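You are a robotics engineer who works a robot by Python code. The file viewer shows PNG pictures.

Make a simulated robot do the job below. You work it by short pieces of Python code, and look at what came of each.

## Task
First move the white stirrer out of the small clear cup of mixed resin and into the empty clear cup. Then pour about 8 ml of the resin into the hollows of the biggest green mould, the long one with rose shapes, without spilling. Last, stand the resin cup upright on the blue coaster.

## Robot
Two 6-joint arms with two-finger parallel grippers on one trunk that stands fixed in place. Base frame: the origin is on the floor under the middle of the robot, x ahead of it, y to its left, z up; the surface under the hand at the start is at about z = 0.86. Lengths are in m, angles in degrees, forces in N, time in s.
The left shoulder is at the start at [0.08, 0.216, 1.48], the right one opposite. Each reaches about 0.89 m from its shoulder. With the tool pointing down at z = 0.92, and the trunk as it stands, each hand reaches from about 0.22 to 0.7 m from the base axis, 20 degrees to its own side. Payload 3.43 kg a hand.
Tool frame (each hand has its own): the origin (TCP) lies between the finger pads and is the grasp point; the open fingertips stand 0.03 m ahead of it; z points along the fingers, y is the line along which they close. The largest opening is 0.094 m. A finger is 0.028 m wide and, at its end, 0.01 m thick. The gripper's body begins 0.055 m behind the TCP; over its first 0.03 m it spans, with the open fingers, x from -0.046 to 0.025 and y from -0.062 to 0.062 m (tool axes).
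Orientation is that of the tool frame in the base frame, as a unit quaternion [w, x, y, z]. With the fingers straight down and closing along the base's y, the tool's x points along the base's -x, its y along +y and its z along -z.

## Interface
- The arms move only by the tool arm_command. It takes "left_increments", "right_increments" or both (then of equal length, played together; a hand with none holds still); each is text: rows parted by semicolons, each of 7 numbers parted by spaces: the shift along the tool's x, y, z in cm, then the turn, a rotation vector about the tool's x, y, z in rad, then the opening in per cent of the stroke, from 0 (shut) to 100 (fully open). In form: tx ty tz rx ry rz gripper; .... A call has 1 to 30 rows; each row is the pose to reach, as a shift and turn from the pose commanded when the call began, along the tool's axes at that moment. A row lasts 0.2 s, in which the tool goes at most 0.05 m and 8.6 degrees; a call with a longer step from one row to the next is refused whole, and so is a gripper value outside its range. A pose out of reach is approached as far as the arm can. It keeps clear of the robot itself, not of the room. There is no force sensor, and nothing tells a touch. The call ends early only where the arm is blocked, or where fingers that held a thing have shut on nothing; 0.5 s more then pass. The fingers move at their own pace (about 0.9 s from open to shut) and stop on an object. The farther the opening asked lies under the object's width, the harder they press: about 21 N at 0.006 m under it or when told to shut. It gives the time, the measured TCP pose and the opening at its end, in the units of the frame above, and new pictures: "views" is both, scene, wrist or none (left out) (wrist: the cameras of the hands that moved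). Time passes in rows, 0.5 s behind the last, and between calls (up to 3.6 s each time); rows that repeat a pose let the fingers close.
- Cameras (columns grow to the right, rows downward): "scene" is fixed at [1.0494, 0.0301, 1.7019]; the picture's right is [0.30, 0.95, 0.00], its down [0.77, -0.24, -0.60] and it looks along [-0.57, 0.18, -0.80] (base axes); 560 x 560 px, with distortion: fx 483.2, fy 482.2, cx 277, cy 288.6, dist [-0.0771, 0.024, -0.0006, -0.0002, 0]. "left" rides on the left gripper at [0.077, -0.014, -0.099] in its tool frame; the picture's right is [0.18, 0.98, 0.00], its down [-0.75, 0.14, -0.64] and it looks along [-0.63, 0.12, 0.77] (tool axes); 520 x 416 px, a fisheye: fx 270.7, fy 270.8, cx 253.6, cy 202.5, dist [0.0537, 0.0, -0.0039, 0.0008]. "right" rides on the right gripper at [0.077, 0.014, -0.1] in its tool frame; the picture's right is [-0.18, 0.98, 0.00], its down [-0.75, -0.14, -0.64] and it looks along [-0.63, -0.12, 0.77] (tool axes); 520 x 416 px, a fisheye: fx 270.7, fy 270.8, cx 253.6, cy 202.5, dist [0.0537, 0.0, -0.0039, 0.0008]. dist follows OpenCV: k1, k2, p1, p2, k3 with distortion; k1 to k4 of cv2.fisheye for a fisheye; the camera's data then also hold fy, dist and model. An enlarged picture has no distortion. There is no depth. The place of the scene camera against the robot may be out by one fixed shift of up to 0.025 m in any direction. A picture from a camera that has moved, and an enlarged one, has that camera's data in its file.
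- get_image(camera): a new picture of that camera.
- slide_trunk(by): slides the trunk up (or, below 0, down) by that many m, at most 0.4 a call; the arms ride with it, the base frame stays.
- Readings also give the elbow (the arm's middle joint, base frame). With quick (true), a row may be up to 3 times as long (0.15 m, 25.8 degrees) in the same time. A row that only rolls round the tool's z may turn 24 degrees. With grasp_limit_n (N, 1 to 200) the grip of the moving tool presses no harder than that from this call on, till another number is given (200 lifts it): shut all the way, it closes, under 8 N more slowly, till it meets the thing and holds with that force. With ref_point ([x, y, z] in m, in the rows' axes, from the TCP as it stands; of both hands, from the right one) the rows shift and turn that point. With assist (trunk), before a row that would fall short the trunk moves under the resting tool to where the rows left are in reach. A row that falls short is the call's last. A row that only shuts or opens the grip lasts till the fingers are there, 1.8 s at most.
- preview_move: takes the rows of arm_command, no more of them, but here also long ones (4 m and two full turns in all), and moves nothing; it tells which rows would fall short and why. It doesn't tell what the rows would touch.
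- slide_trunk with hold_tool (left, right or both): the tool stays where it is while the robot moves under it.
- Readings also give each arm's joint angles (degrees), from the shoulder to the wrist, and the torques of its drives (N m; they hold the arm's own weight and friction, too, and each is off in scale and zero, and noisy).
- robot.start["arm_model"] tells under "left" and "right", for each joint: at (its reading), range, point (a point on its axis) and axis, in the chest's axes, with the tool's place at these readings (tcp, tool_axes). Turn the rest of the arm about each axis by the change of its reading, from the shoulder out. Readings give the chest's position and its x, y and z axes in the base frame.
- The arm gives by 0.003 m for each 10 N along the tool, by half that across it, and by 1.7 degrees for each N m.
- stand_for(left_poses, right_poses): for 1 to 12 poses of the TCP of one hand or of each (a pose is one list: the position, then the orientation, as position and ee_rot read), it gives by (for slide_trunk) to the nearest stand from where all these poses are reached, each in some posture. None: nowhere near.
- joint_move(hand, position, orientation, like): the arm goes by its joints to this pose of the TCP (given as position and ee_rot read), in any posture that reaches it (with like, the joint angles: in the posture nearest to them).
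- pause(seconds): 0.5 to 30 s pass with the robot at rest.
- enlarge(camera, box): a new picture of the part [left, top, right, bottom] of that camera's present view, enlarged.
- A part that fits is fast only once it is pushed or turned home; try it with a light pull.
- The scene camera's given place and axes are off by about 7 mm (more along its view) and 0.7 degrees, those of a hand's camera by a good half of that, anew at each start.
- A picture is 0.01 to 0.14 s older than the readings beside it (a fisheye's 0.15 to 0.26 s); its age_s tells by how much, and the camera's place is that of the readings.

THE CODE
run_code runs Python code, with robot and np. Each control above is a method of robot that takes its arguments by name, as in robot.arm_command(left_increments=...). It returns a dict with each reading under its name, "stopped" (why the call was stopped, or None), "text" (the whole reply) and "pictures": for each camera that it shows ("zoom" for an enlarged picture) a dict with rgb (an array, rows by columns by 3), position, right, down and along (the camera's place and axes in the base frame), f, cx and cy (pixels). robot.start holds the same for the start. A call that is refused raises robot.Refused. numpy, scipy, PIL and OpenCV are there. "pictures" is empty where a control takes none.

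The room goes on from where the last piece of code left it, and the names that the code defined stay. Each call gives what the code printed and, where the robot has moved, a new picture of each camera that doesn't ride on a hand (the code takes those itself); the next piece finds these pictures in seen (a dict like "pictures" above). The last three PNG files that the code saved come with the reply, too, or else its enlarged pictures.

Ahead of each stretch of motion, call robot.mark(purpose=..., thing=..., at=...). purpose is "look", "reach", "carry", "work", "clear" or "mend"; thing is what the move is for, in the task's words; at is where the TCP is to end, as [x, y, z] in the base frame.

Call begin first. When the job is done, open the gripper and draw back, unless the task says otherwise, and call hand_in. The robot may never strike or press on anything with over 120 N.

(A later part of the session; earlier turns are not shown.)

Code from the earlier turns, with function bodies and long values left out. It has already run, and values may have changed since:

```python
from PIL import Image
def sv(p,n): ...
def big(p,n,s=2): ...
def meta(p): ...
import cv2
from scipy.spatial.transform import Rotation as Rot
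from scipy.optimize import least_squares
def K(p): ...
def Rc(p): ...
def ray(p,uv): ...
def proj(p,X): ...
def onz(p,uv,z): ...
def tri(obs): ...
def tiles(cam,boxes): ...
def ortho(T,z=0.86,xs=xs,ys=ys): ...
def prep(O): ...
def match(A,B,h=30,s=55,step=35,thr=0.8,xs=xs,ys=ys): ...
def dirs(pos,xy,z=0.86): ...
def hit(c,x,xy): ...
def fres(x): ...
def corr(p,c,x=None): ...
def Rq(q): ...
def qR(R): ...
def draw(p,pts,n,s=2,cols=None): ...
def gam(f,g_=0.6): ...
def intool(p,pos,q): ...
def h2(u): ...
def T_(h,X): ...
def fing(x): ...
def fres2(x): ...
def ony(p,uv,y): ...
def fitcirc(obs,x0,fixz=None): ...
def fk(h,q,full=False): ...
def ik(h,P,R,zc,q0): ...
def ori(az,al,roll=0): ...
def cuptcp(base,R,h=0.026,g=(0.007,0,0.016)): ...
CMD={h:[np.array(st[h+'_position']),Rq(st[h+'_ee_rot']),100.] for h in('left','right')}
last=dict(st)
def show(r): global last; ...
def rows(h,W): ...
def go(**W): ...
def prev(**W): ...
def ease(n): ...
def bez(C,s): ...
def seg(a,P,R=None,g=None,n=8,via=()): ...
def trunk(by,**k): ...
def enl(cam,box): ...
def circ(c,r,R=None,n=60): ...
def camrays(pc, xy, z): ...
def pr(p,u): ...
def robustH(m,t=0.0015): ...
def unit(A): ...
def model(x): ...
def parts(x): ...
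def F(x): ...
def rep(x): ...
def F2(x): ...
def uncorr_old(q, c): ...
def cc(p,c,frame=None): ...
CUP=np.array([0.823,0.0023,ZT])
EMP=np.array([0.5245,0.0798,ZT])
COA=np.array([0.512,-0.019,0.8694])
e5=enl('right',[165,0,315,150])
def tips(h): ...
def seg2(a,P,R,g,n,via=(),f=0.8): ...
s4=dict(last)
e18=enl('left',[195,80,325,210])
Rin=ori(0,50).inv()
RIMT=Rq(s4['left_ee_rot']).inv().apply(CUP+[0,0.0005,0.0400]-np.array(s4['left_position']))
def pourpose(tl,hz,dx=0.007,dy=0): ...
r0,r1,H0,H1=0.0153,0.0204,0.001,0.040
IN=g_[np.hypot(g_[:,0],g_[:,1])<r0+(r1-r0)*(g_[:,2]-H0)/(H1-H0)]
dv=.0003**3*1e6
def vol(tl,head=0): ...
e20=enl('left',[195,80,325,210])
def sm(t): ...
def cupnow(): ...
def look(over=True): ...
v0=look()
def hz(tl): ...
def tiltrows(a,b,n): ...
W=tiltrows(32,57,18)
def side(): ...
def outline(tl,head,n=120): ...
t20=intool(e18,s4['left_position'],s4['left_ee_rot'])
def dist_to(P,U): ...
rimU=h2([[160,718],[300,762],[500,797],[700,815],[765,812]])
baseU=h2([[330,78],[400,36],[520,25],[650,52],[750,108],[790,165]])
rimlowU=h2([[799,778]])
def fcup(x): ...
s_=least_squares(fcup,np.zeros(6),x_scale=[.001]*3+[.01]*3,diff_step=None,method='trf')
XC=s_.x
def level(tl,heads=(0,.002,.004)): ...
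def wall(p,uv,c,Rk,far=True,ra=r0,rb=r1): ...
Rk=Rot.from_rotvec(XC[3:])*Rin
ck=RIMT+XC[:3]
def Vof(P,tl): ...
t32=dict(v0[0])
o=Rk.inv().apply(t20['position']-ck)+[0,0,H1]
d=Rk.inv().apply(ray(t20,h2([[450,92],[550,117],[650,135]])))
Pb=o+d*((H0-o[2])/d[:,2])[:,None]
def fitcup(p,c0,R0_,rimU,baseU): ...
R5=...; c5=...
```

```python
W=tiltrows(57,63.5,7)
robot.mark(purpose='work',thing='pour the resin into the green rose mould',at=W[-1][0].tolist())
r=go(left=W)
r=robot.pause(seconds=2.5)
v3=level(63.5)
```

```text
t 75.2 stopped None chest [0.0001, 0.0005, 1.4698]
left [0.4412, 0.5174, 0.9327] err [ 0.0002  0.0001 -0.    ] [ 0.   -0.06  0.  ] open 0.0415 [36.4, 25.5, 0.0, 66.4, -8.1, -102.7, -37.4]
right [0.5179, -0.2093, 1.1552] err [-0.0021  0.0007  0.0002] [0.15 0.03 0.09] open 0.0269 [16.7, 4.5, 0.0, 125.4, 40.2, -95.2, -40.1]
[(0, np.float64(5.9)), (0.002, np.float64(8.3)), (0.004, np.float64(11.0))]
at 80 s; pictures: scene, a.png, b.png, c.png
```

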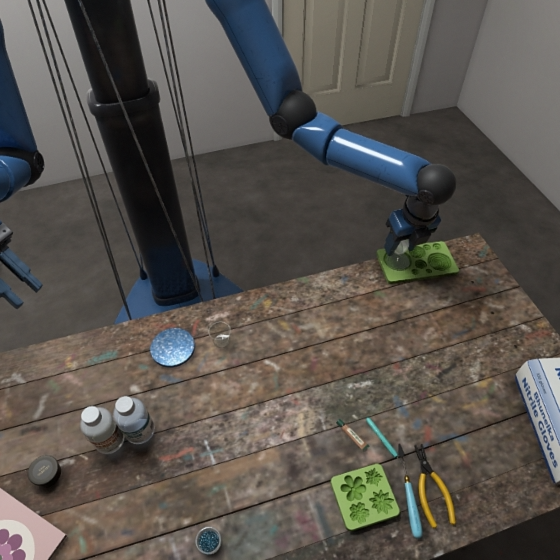

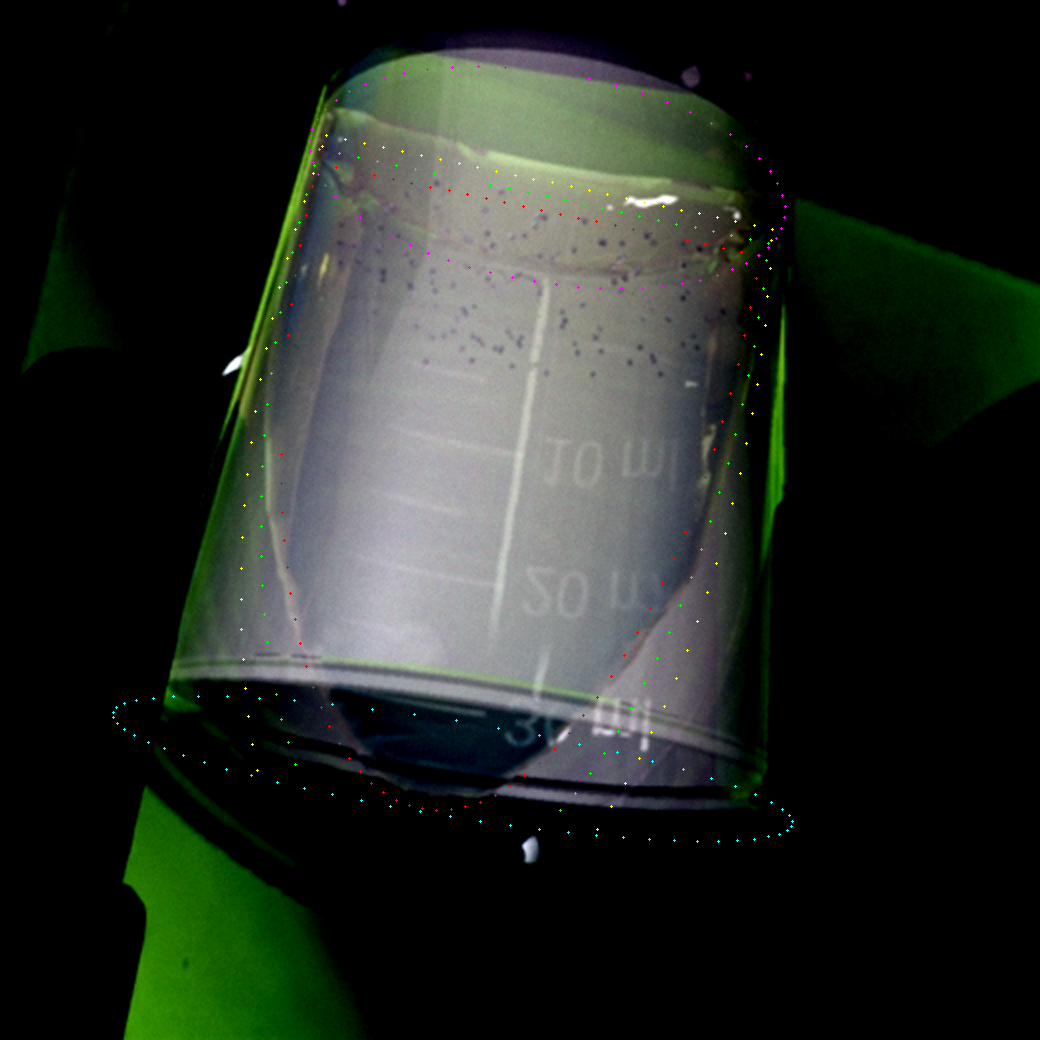

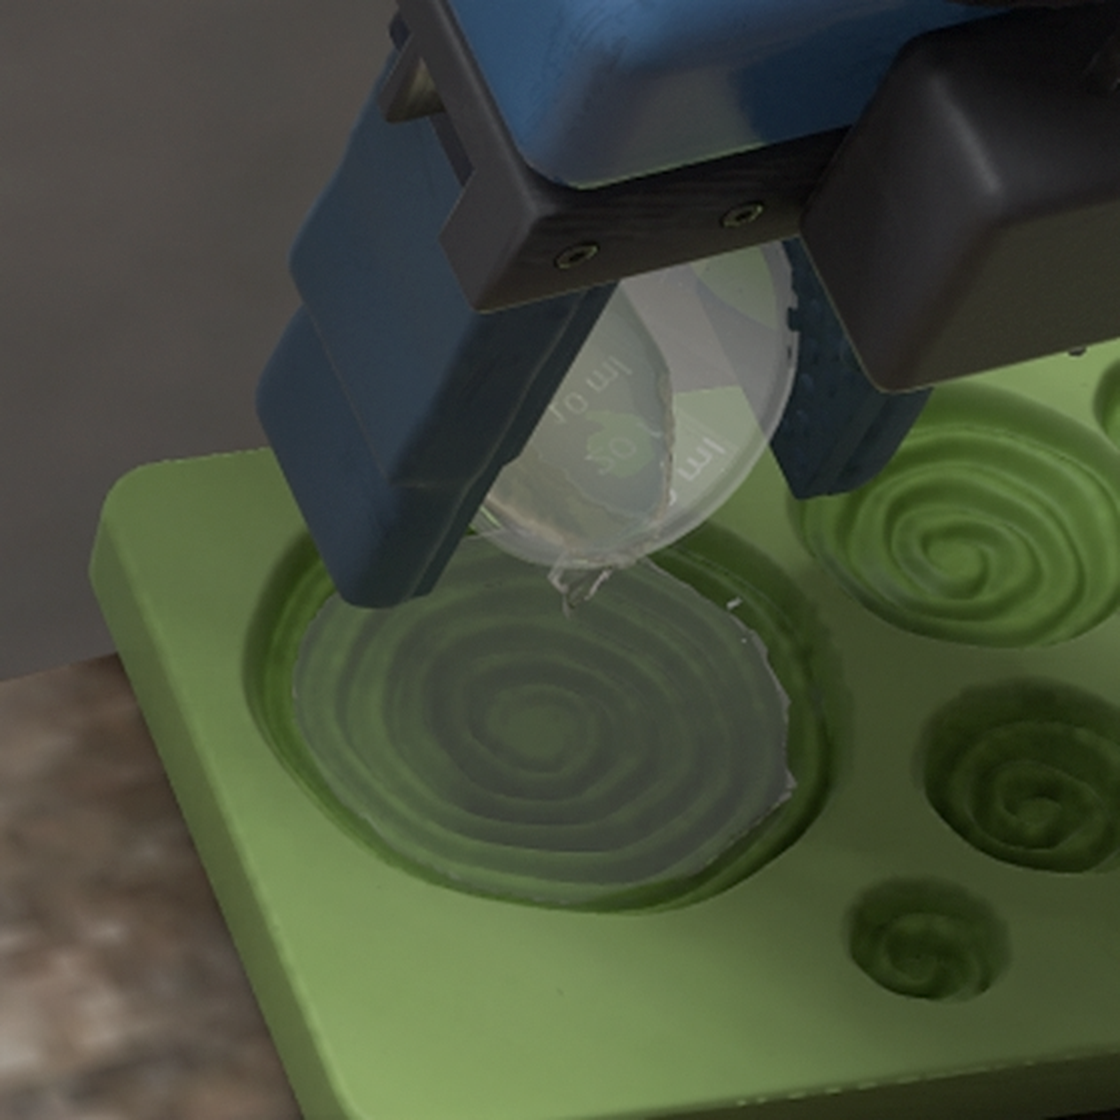

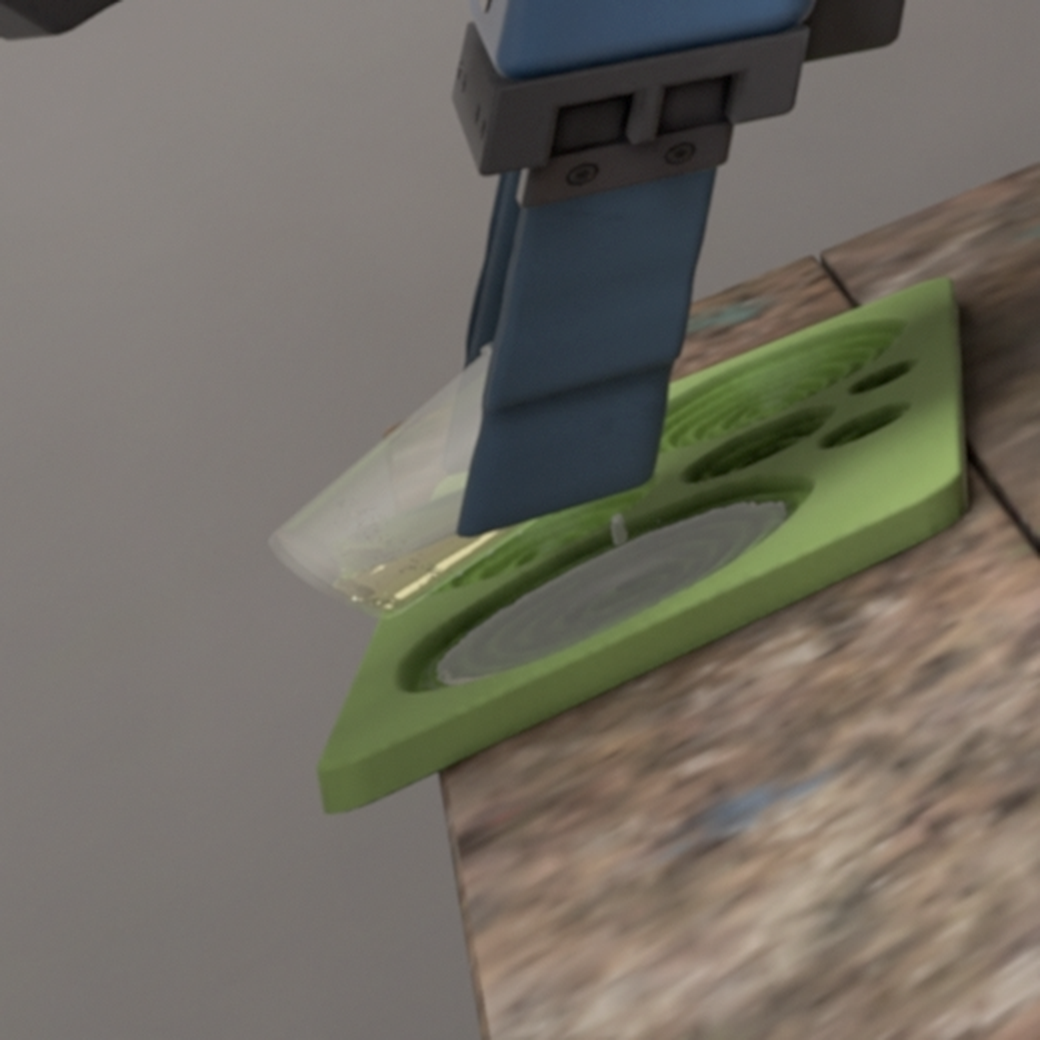

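```python
print('63.5 far',Vof(wall(t20,h2([[268,480],[298,630],[350,740],[560,735],[640,640],[700,530]]),ck,Rk),63.5))
def floorV(U,tl):
    o=Rk.inv().apply(t20['position']-ck)+[0,0,H1]; d=Rk.inv().apply(ray(t20,h2(U))); return Vof(o+d*((H0-o[2])/d[:,2])[:,None],tl)
print('floor',floorV([[450,140],[550,163],[650,180]],63.5))
def level(tl,heads=(0,.002,.004),k=3.5):
    e=enl('left',[195,80,325,210]); t=t20
    g=dict(e); a=e['rgb'].astype(float); ce=a[100:330,170:350].reshape(-1,3).mean(0); g['rgb']=np.clip((a-ce)*k+140,0,255).astype(np.uint8)
    draw(g,[proj(t,ck+Rk.apply(outline(tl,h))) for h in heads],'a.png')
    print([(h,round(vol(tl,h),1)) for h in heads])
    s=enl('scene',[372,228,424,280]); big(gam(s,.8),'b.png')
    return e,s,side()
v4=level(63.5)
```

```text
63.5 far [7.765  6.3778 6.1138 6.3778 7.0119 7.8365]
floor [8.3462 8.0483 8.8376]
[(0, np.float64(5.9)), (0.002, np.float64(8.3)), (0.004, np.float64(11.0))]
at 80 s; pictures: a.png, b.png, c.png
```

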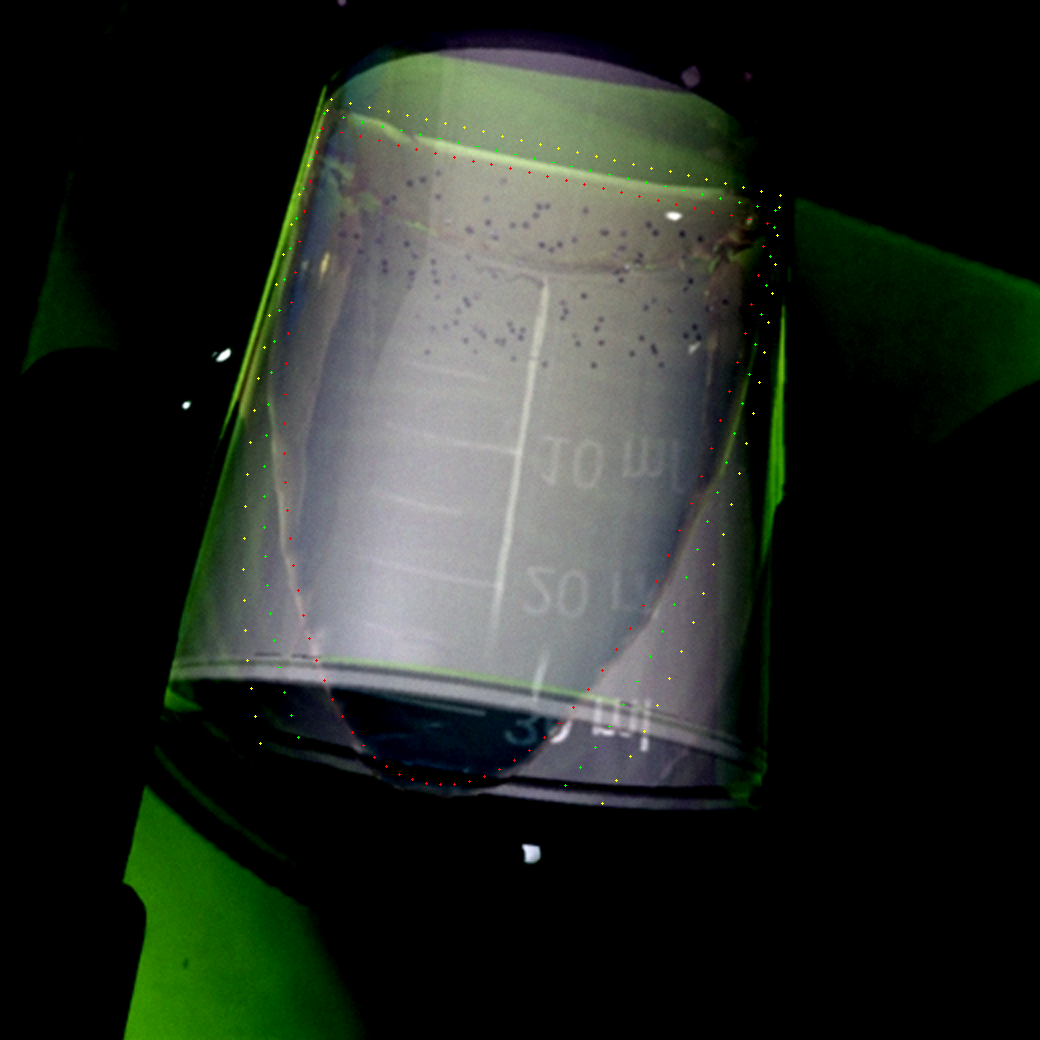

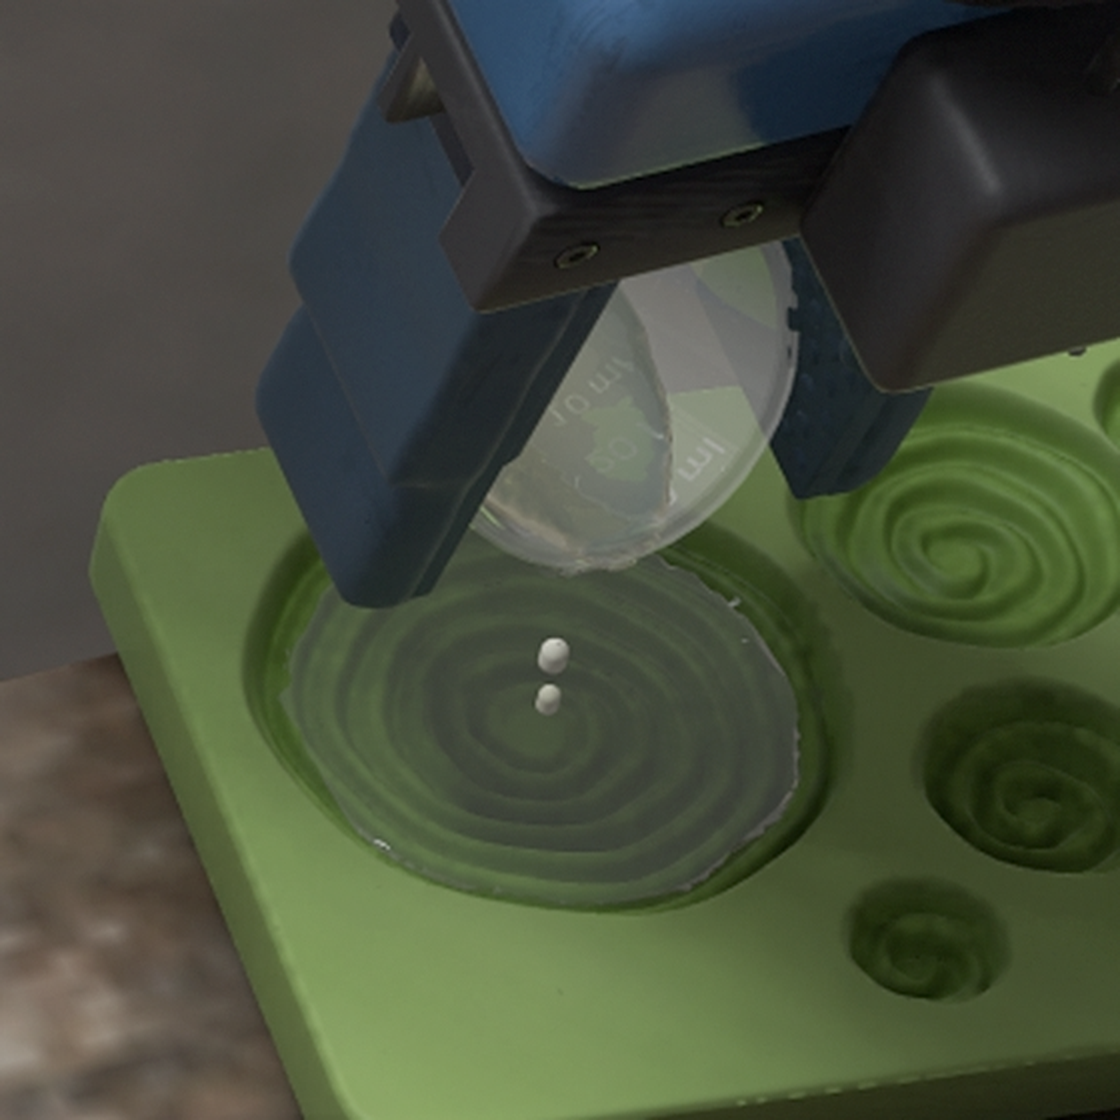

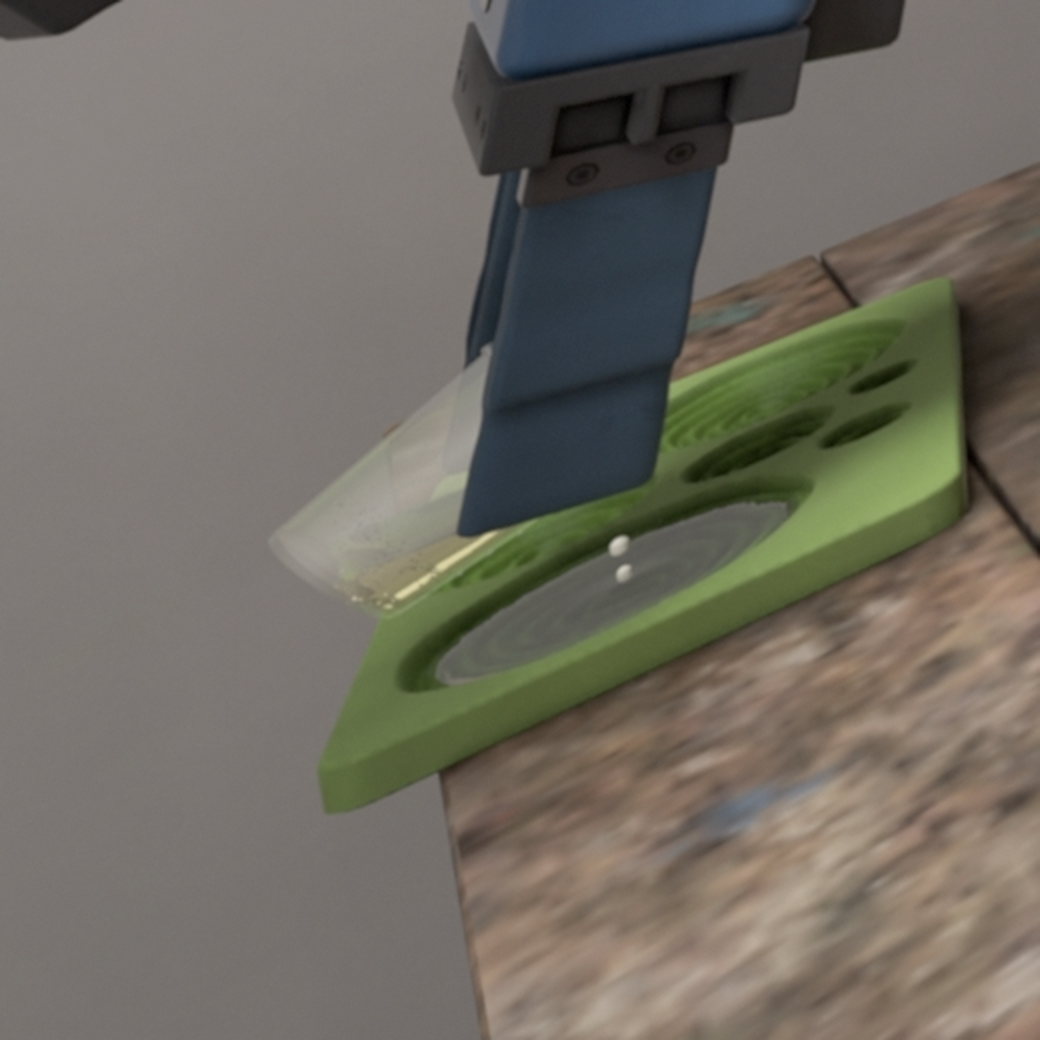

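```python
W=[pourpose(63.5*(1-s),hz(63.5*(1-s))+0.01*s,dx=0.007+0.003*s) for s in ease(16)]
robot.mark(purpose='work',thing='pour the resin into the green rose mould',at=W[-1][0].tolist())
r=go(left=W)
e21=enl('left',[195,80,325,210]); big(gam(e21,.8),'a.png')
s=enl('scene',[372,225,427,280]); big(gam(s,.8),'b.png'); w=side()
```

```text
t 83.1 stopped None chest [-0.0001, 0.0003, 1.4698]
left [0.4193, 0.5179, 0.9337] err [-0.0007  0.0006 -0.0008] [-0.31 -0.16 -0.15] open 0.0415 [58.8, -0.1, 0.0, 89.2, 46.1, -66.2, -69.4]
right [0.5177, -0.2095, 1.1553] err [-0.0023  0.0005  0.0003] [0.15 0.03 0.09] open 0.0269 [16.7, 4.5, 0.0, 125.4, 40.2, -95.2, -40.1]
at 85 s; pictures: scene, a.png, b.png, c.png
```

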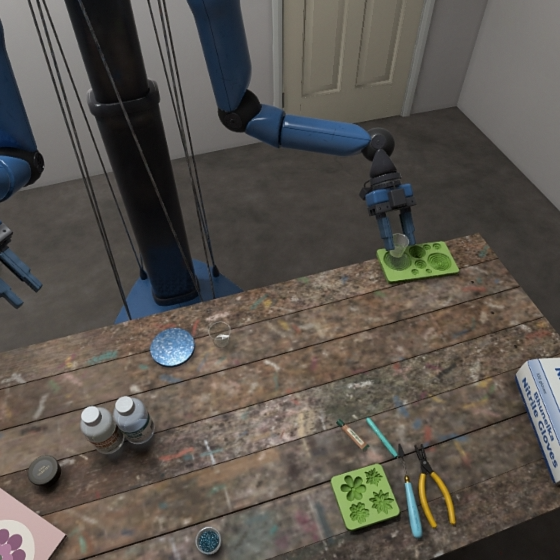

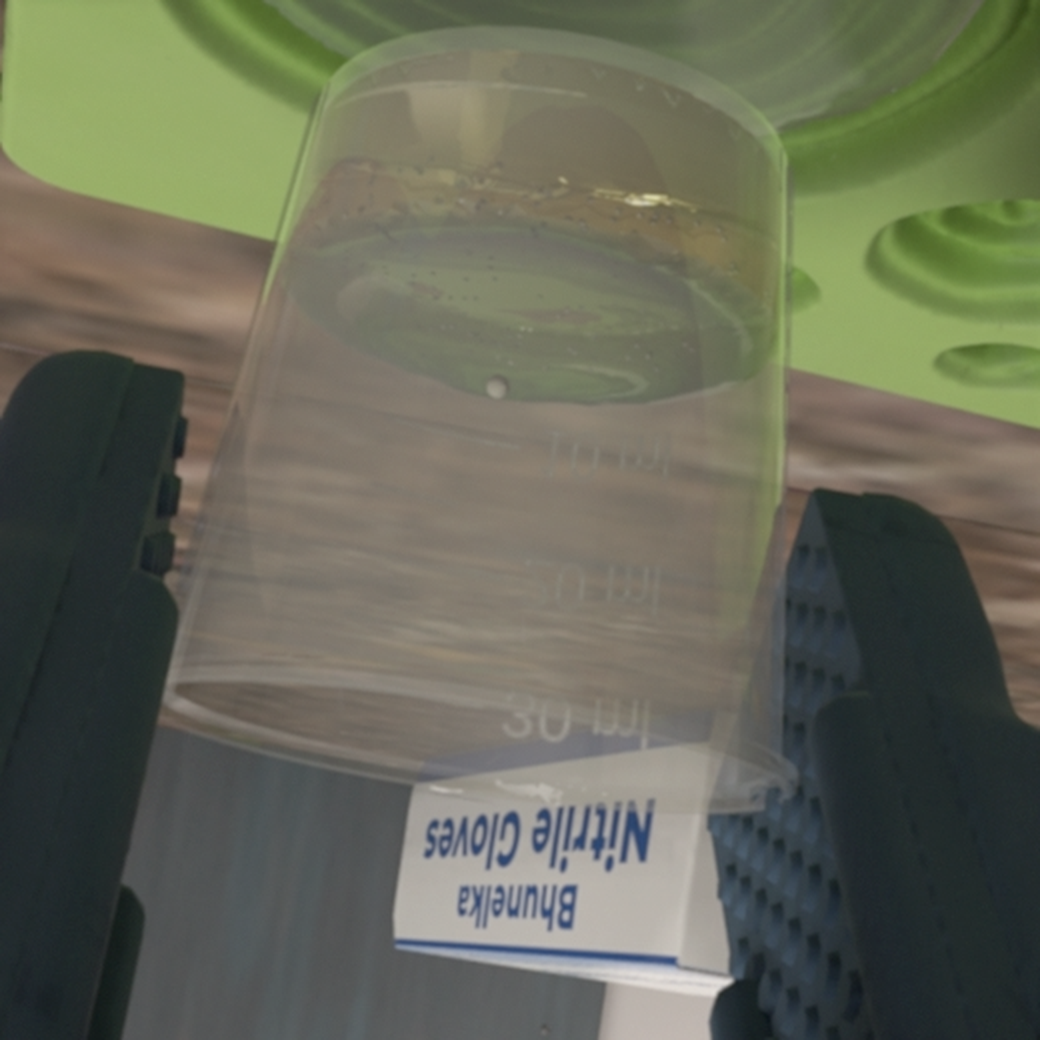

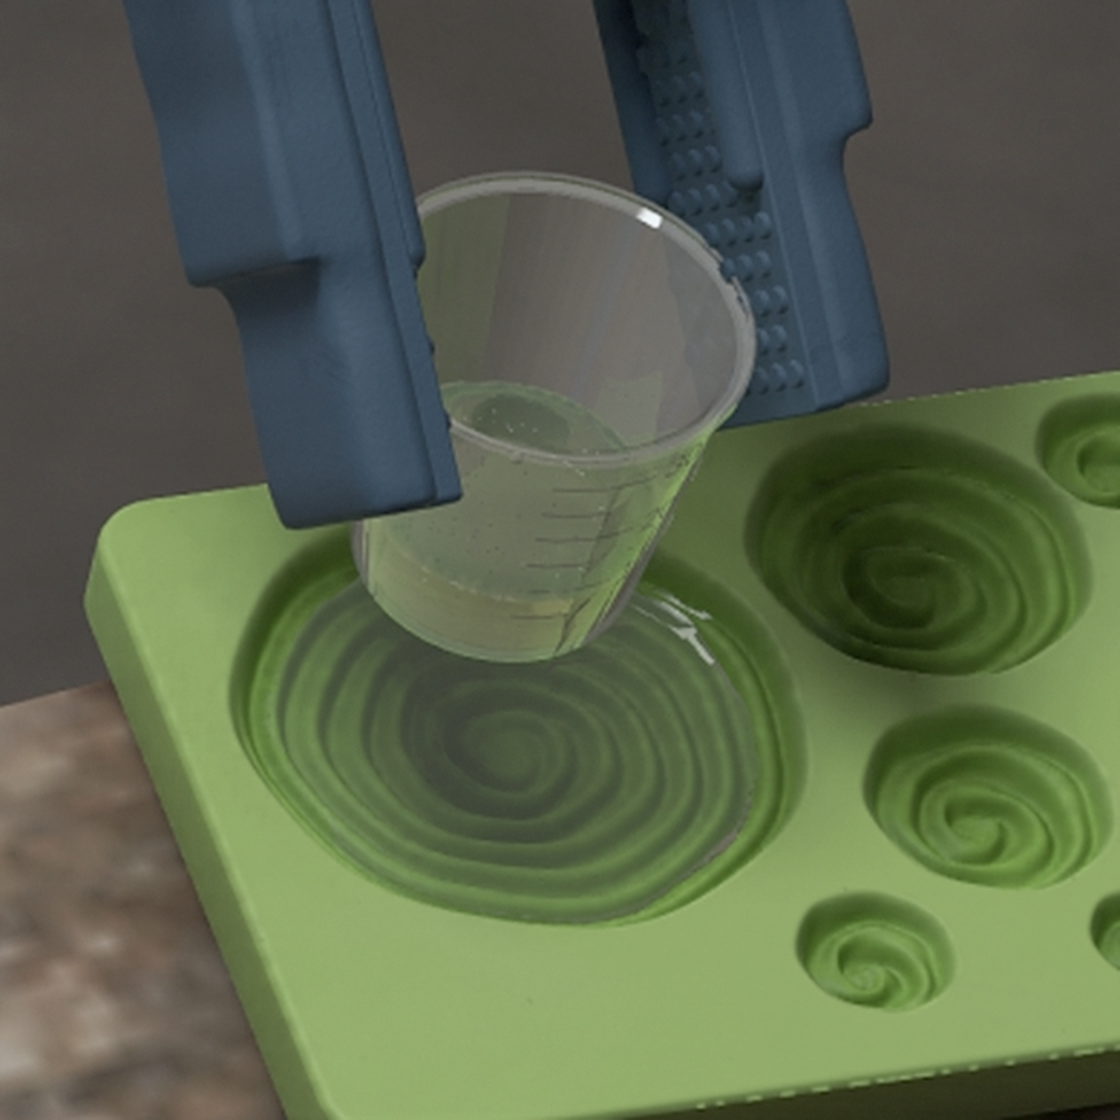

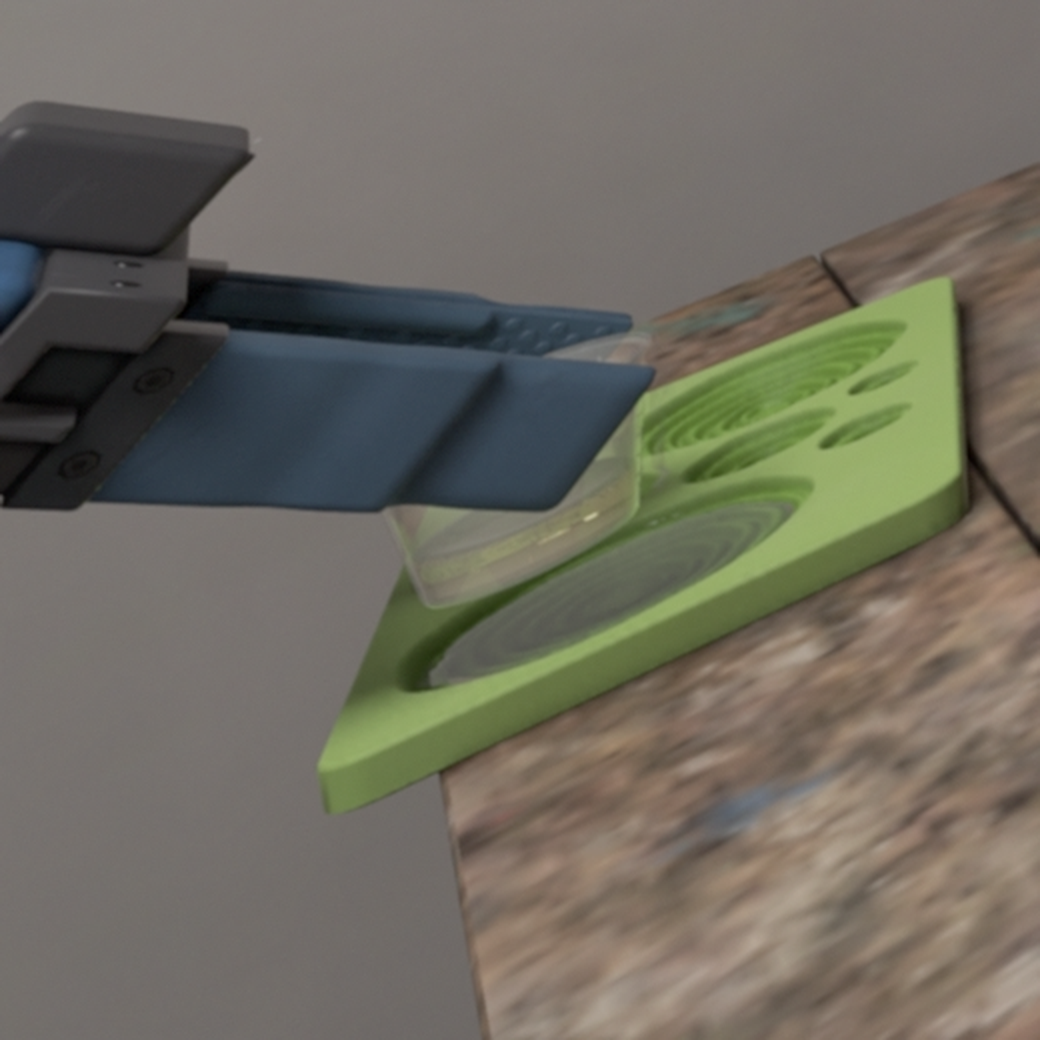

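```python
Pf=wall(t20,h2([[400,366],[470,390],[600,403],[700,391]]),ck,Rk); Pn=wall(t20,h2([[450,205],[450,230],[650,235],[650,260]]),ck,Rk,False)
def Vh(h): rr=r0+(r1-r0)*(h-H0)/(H1-H0); return np.pi*(h-H0)/3*(r0**2+r0*rr+rr**2)*1e6
print(Pf[:,2],Vh(Pf[:,2]),Pn[:,2],Vh(Pn[:,2]))
print('before',Vh(np.array([.01899,.01882,.01882,.01874])),Vh(np.array([.01858,.02054,.0179,.01952])))
e22=enl('left',[195,80,325,210]); big(gam(e22,.8),'a.png')
e23=enl('scene',[140,295,250,405]); draw(e23,[proj(e23,circ(COA,.044)),proj(e23,circ(EMP+[0,0,.04],.0225))],'b.png')
Rp=ori(0,50); Pp=COA+[0,0,0.04]-Rp.apply(RIMT); print(Pp)
P0=CMD['left'][0]
W=seg(CMD['left'],Pp+[0,0,0.008],n=28,via=[P0+[0.03,-0.10,0.10],Pp+[0,0.0,0.15]])
for w in W: print((w[0]+Rp.apply(RIMT)-[0,0,.04]).round(3))
prev(left=W)
```

```text
[0.0108 0.011  0.0107 0.0104] [7.8569 8.0346 7.7607 7.5035] [0.0111 0.0127 0.0107 0.0122] [8.0759 9.4673 7.703  9.0279]
before [15.3687 15.2024 15.2024 15.1244] [14.9685 16.9035 14.3102 15.8895]
[ 0.5018 -0.019   0.9163]
[0.431 0.516 0.889]
[0.432 0.513 0.892]
[0.433 0.507 0.897]
[0.435 0.498 0.904]
[0.438 0.485 0.911]
[0.442 0.469 0.92 ]
[0.446 0.449 0.929]
[0.45  0.424 0.938]
[0.455 0.396 0.947]
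[0.46  0.363 0.955]
[0.466 0.328 0.962]
[0.471 0.29  0.968]
[0.477 0.251 0.971]
[0.482 0.212 0.973]
[0.488 0.173 0.973]
[0.492 0.137 0.971]
[0.497 0.103 0.966]
[0.501 0.073 0.96 ]
[0.504 0.047 0.952]
[0.506 0.026 0.942]
[0.508 0.01  0.932]
[ 0.51  -0.002  0.921]
[ 0.511 -0.01   0.91 ]
[ 0.512 -0.015  0.899]
[ 0.512 -0.018  0.89 ]
[ 0.512 -0.019  0.883]
[ 0.512 -0.019  0.879]
[ 0.512 -0.019  0.877]
every row is in reach
at 85 s; pictures: scene, a.png, b.png
```

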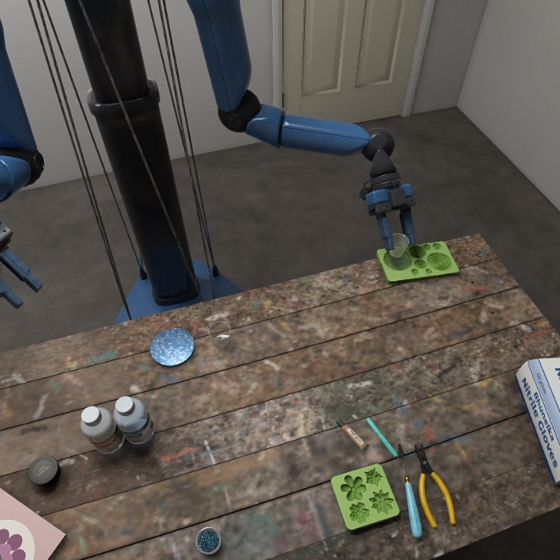

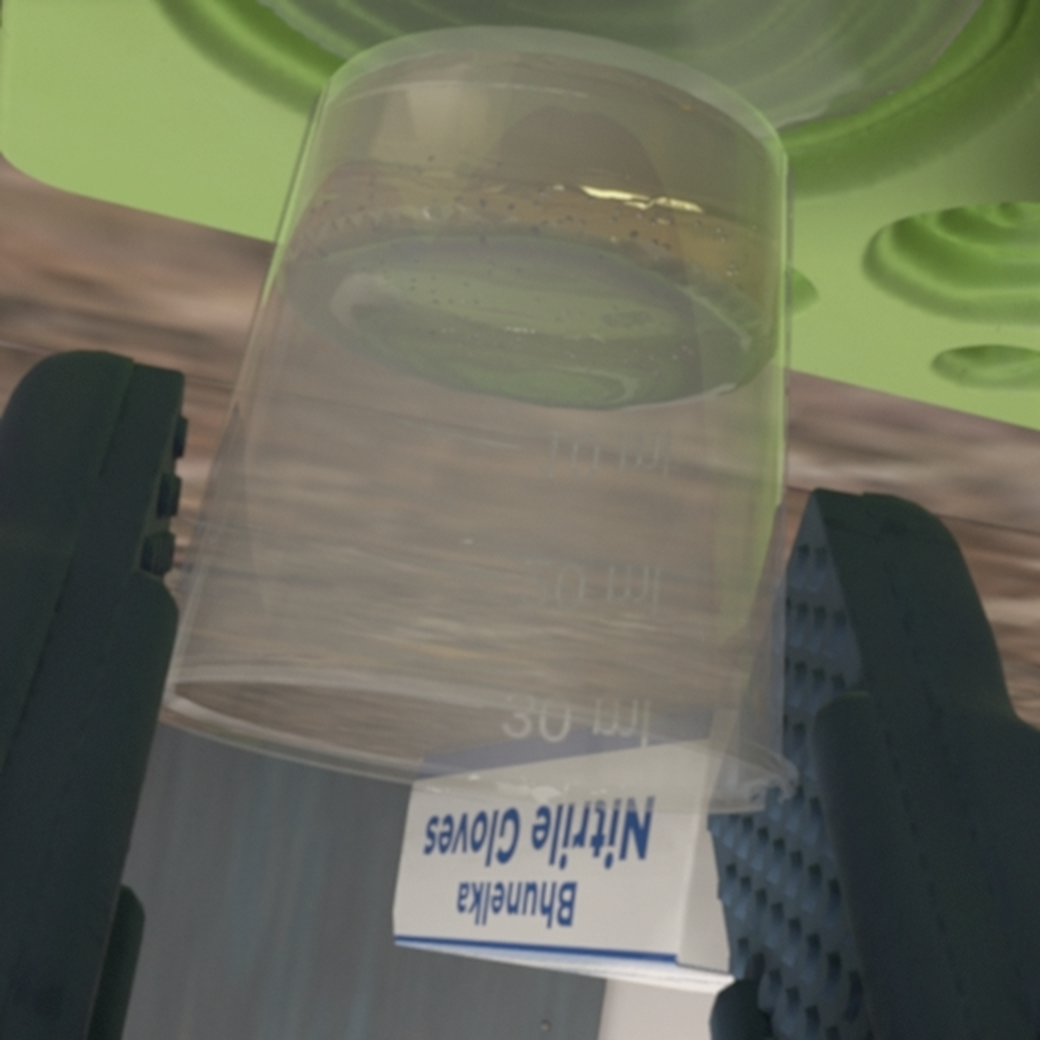

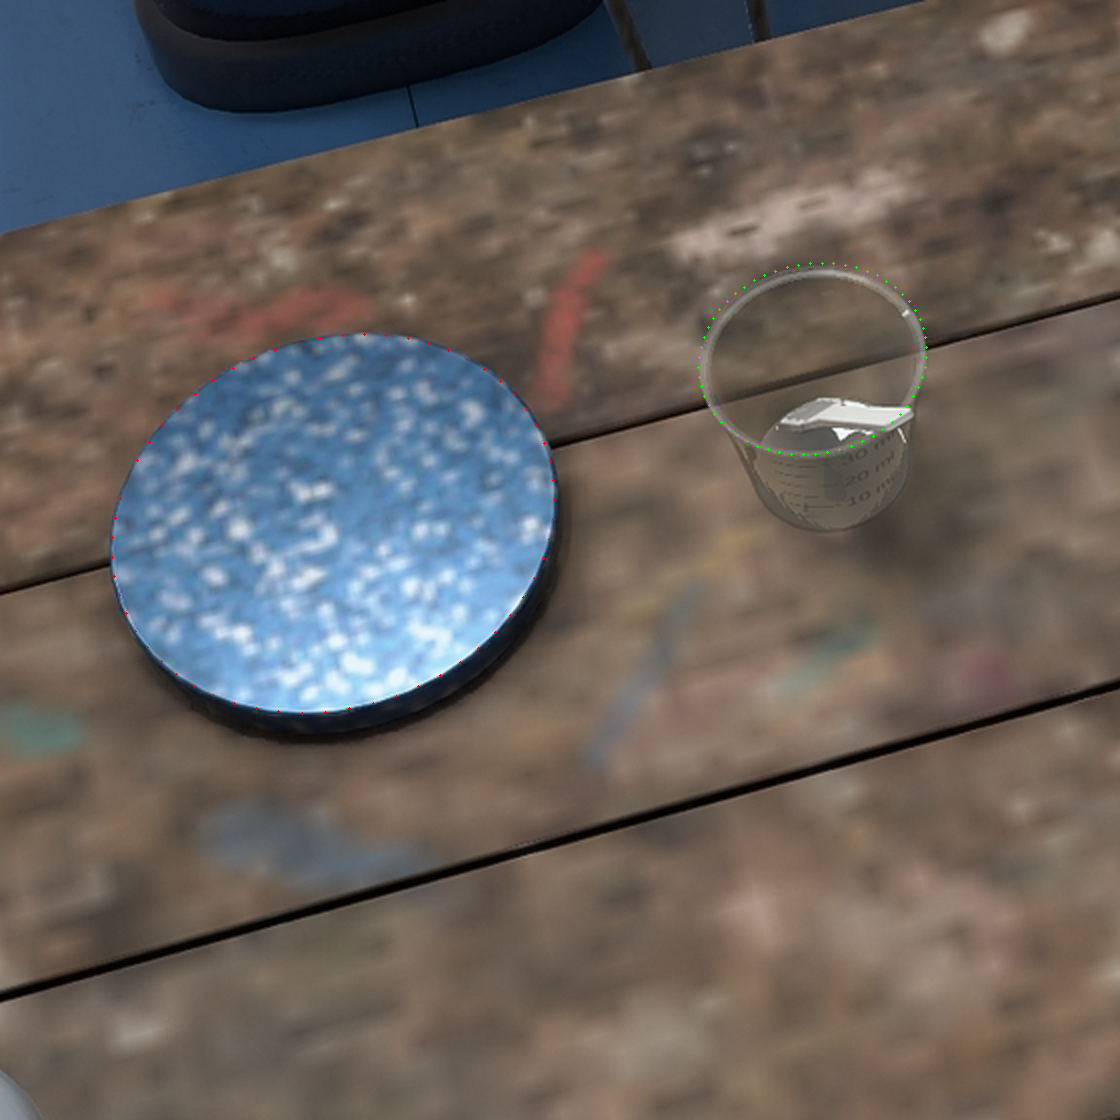

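```python
e24=enl('left',[195,80,325,210])
def unwrap(e,th0,th1):
    th=np.radians(np.linspace(th0,th1,330)); hs=np.arange(0.026,0.006,-0.000025)
    T,Hh=np.meshgrid(th,hs); rr=r0+(r1-r0)*(Hh-H0)/(H1-H0)
    P=np.stack([rr*np.cos(T),rr*np.sin(T),Hh-H1],-1).reshape(-1,3)
    c=(ck+Rk.apply(P)-t20['position'])@Rc(t20); U=(c[:,:2]/c[:,2:]*t20['f']+[t20['cx'],t20['cy']]).reshape(T.shape+(2,)).astype(np.float32)
    a=cv2.remap(e['rgb'],U[...,0],U[...,1],cv2.INTER_CUBIC).astype(float)
    a=np.clip((a-a.mean((0,1)))*5+128,0,255).astype(np.uint8)
    for h in range(7,26):
        y=int((26-h)*40); cv2.line(a,(0,y),(14,y),(255,0,0),1); cv2.line(a,(160,y),(170,y),(255,0,0),1); cv2.putText(a,str(h),(16,y+4),0,.4,(255,0,0))
    return a
Image.fromarray(np.hstack([unwrap(e,-60,60) for e in(e18,e20,e22,e24)])).save('a.png')
Image.fromarray(np.hstack([unwrap(e,125,245) for e in(e18,e20,e22,e24)])).save('b.png')
e25=enl('left',[170,0,380,130]); big(e25,'c.png')
```

```text
at 85 s; pictures: a.png, b.png, c.png
```

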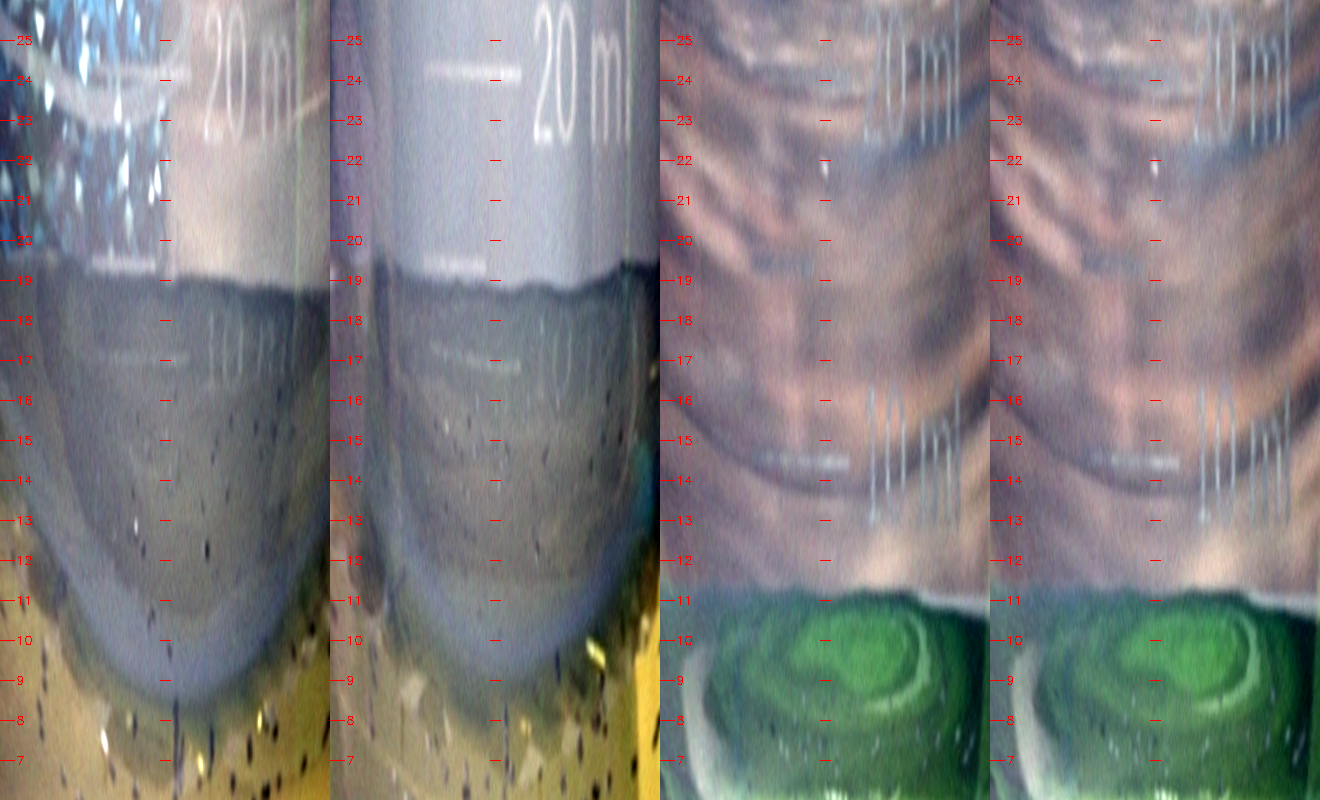

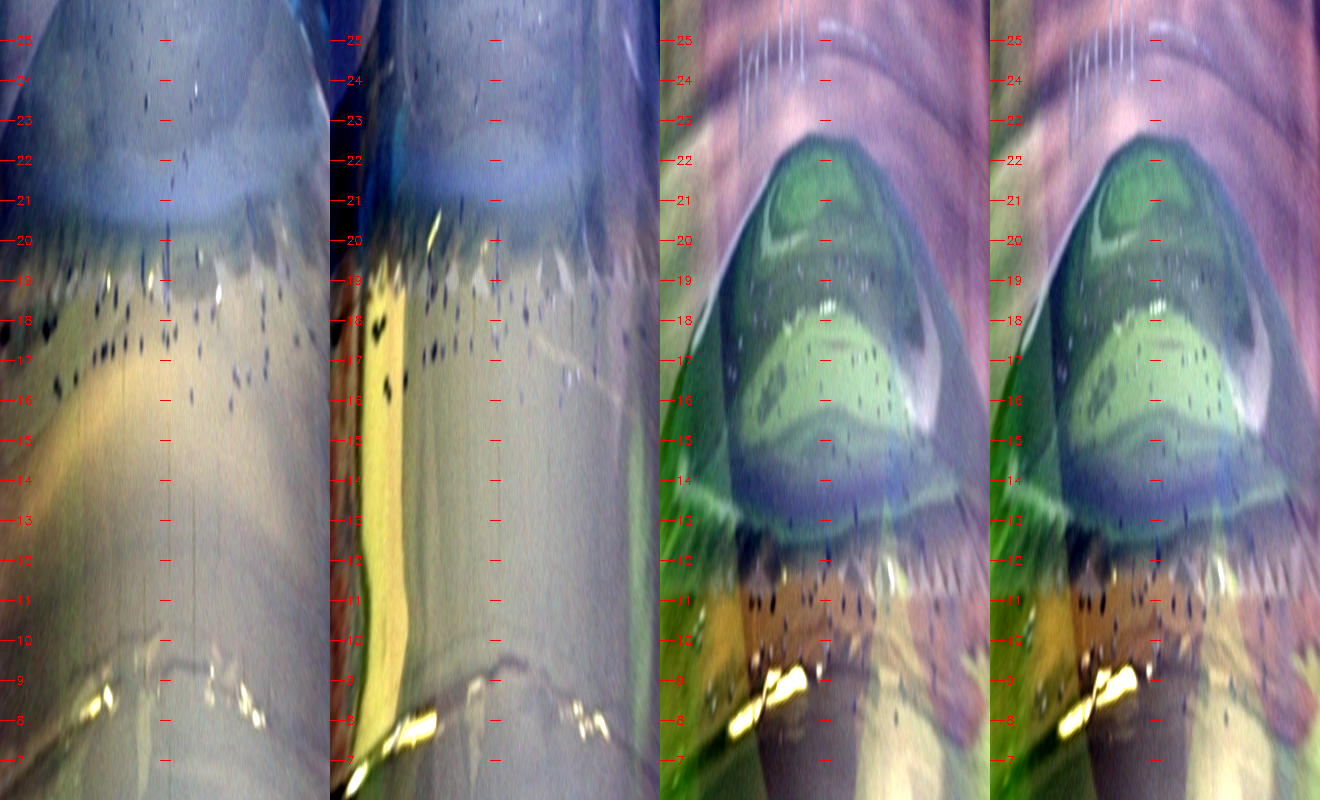

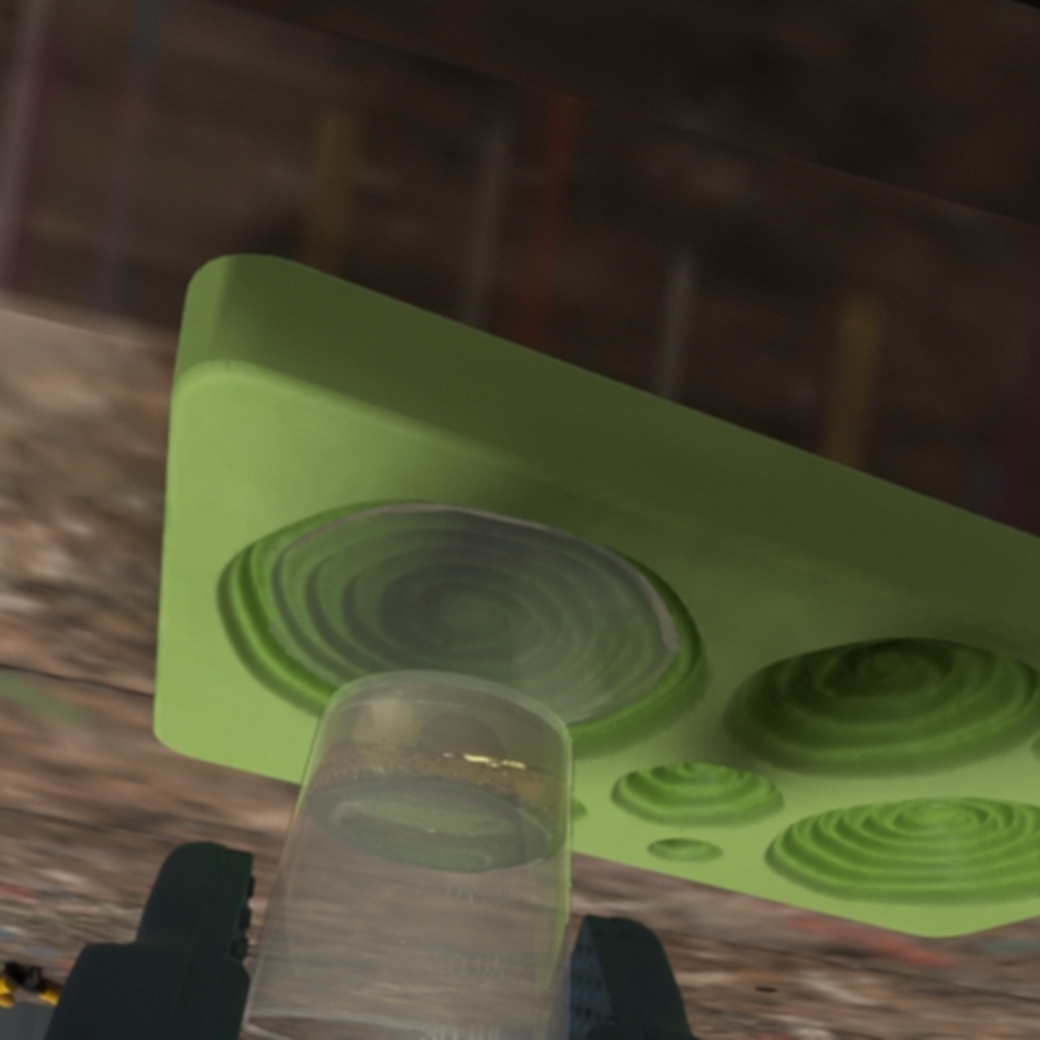

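```python
TT=65.3
def arc(f): return pourpose(TT*f,hz(TT*f)+0.01*(1-f),dx=0.007+0.003*(1-f))
Wd=[arc(s) for s in ease(17)]; Wu=[arc(1-s) for s in ease(16)]
robot.mark(purpose='work',thing='pour the resin into the green rose mould',at=Wd[-1][0].tolist())
r=go(left=Wd)
r=robot.pause(seconds=3); print(r['t'])
robot.mark(purpose='work',thing='pour the resin into the green rose mould',at=Wu[-1][0].tolist())
r=go(left=Wu)
s=enl('scene',[372,225,427,280]); big(gam(s,.8),'b.png')
```

```text
t 89.2 stopped None chest [0.0, 0.0004, 1.4698]
left [0.4441, 0.5164, 0.9321] err [ 0.0021 -0.0009  0.0002] [-0.02  0.1  -0.11] open 0.0415 [35.8, 27.0, 0.0, 63.4, -9.1, -102.9, -37.0]
right [0.5178, -0.2094, 1.1553] err [-0.0022  0.0006  0.0003] [0.15 0.03 0.09] open 0.0269 [16.7, 4.5, 0.0, 125.4, 40.2, -95.2, -40.1]
92.3
t 95.9 stopped None chest [0.0, 0.0003, 1.4698]
left [0.4209, 0.5174, 0.9339] err [ 0.0009  0.0001 -0.0006] [-0.1   0.1  -0.05] open 0.0415 [58.7, -0.1, 0.0, 89.2, 45.9, -66.1, -69.3]
right [0.5177, -0.2094, 1.1553] err [-0.0023  0.0006  0.0003] [0.15 0.03 0.09] open 0.0269 [16.7, 4.5, 0.0, 125.4, 40.2, -95.2, -40.1]
at 96 s; pictures: scene, b.png
```

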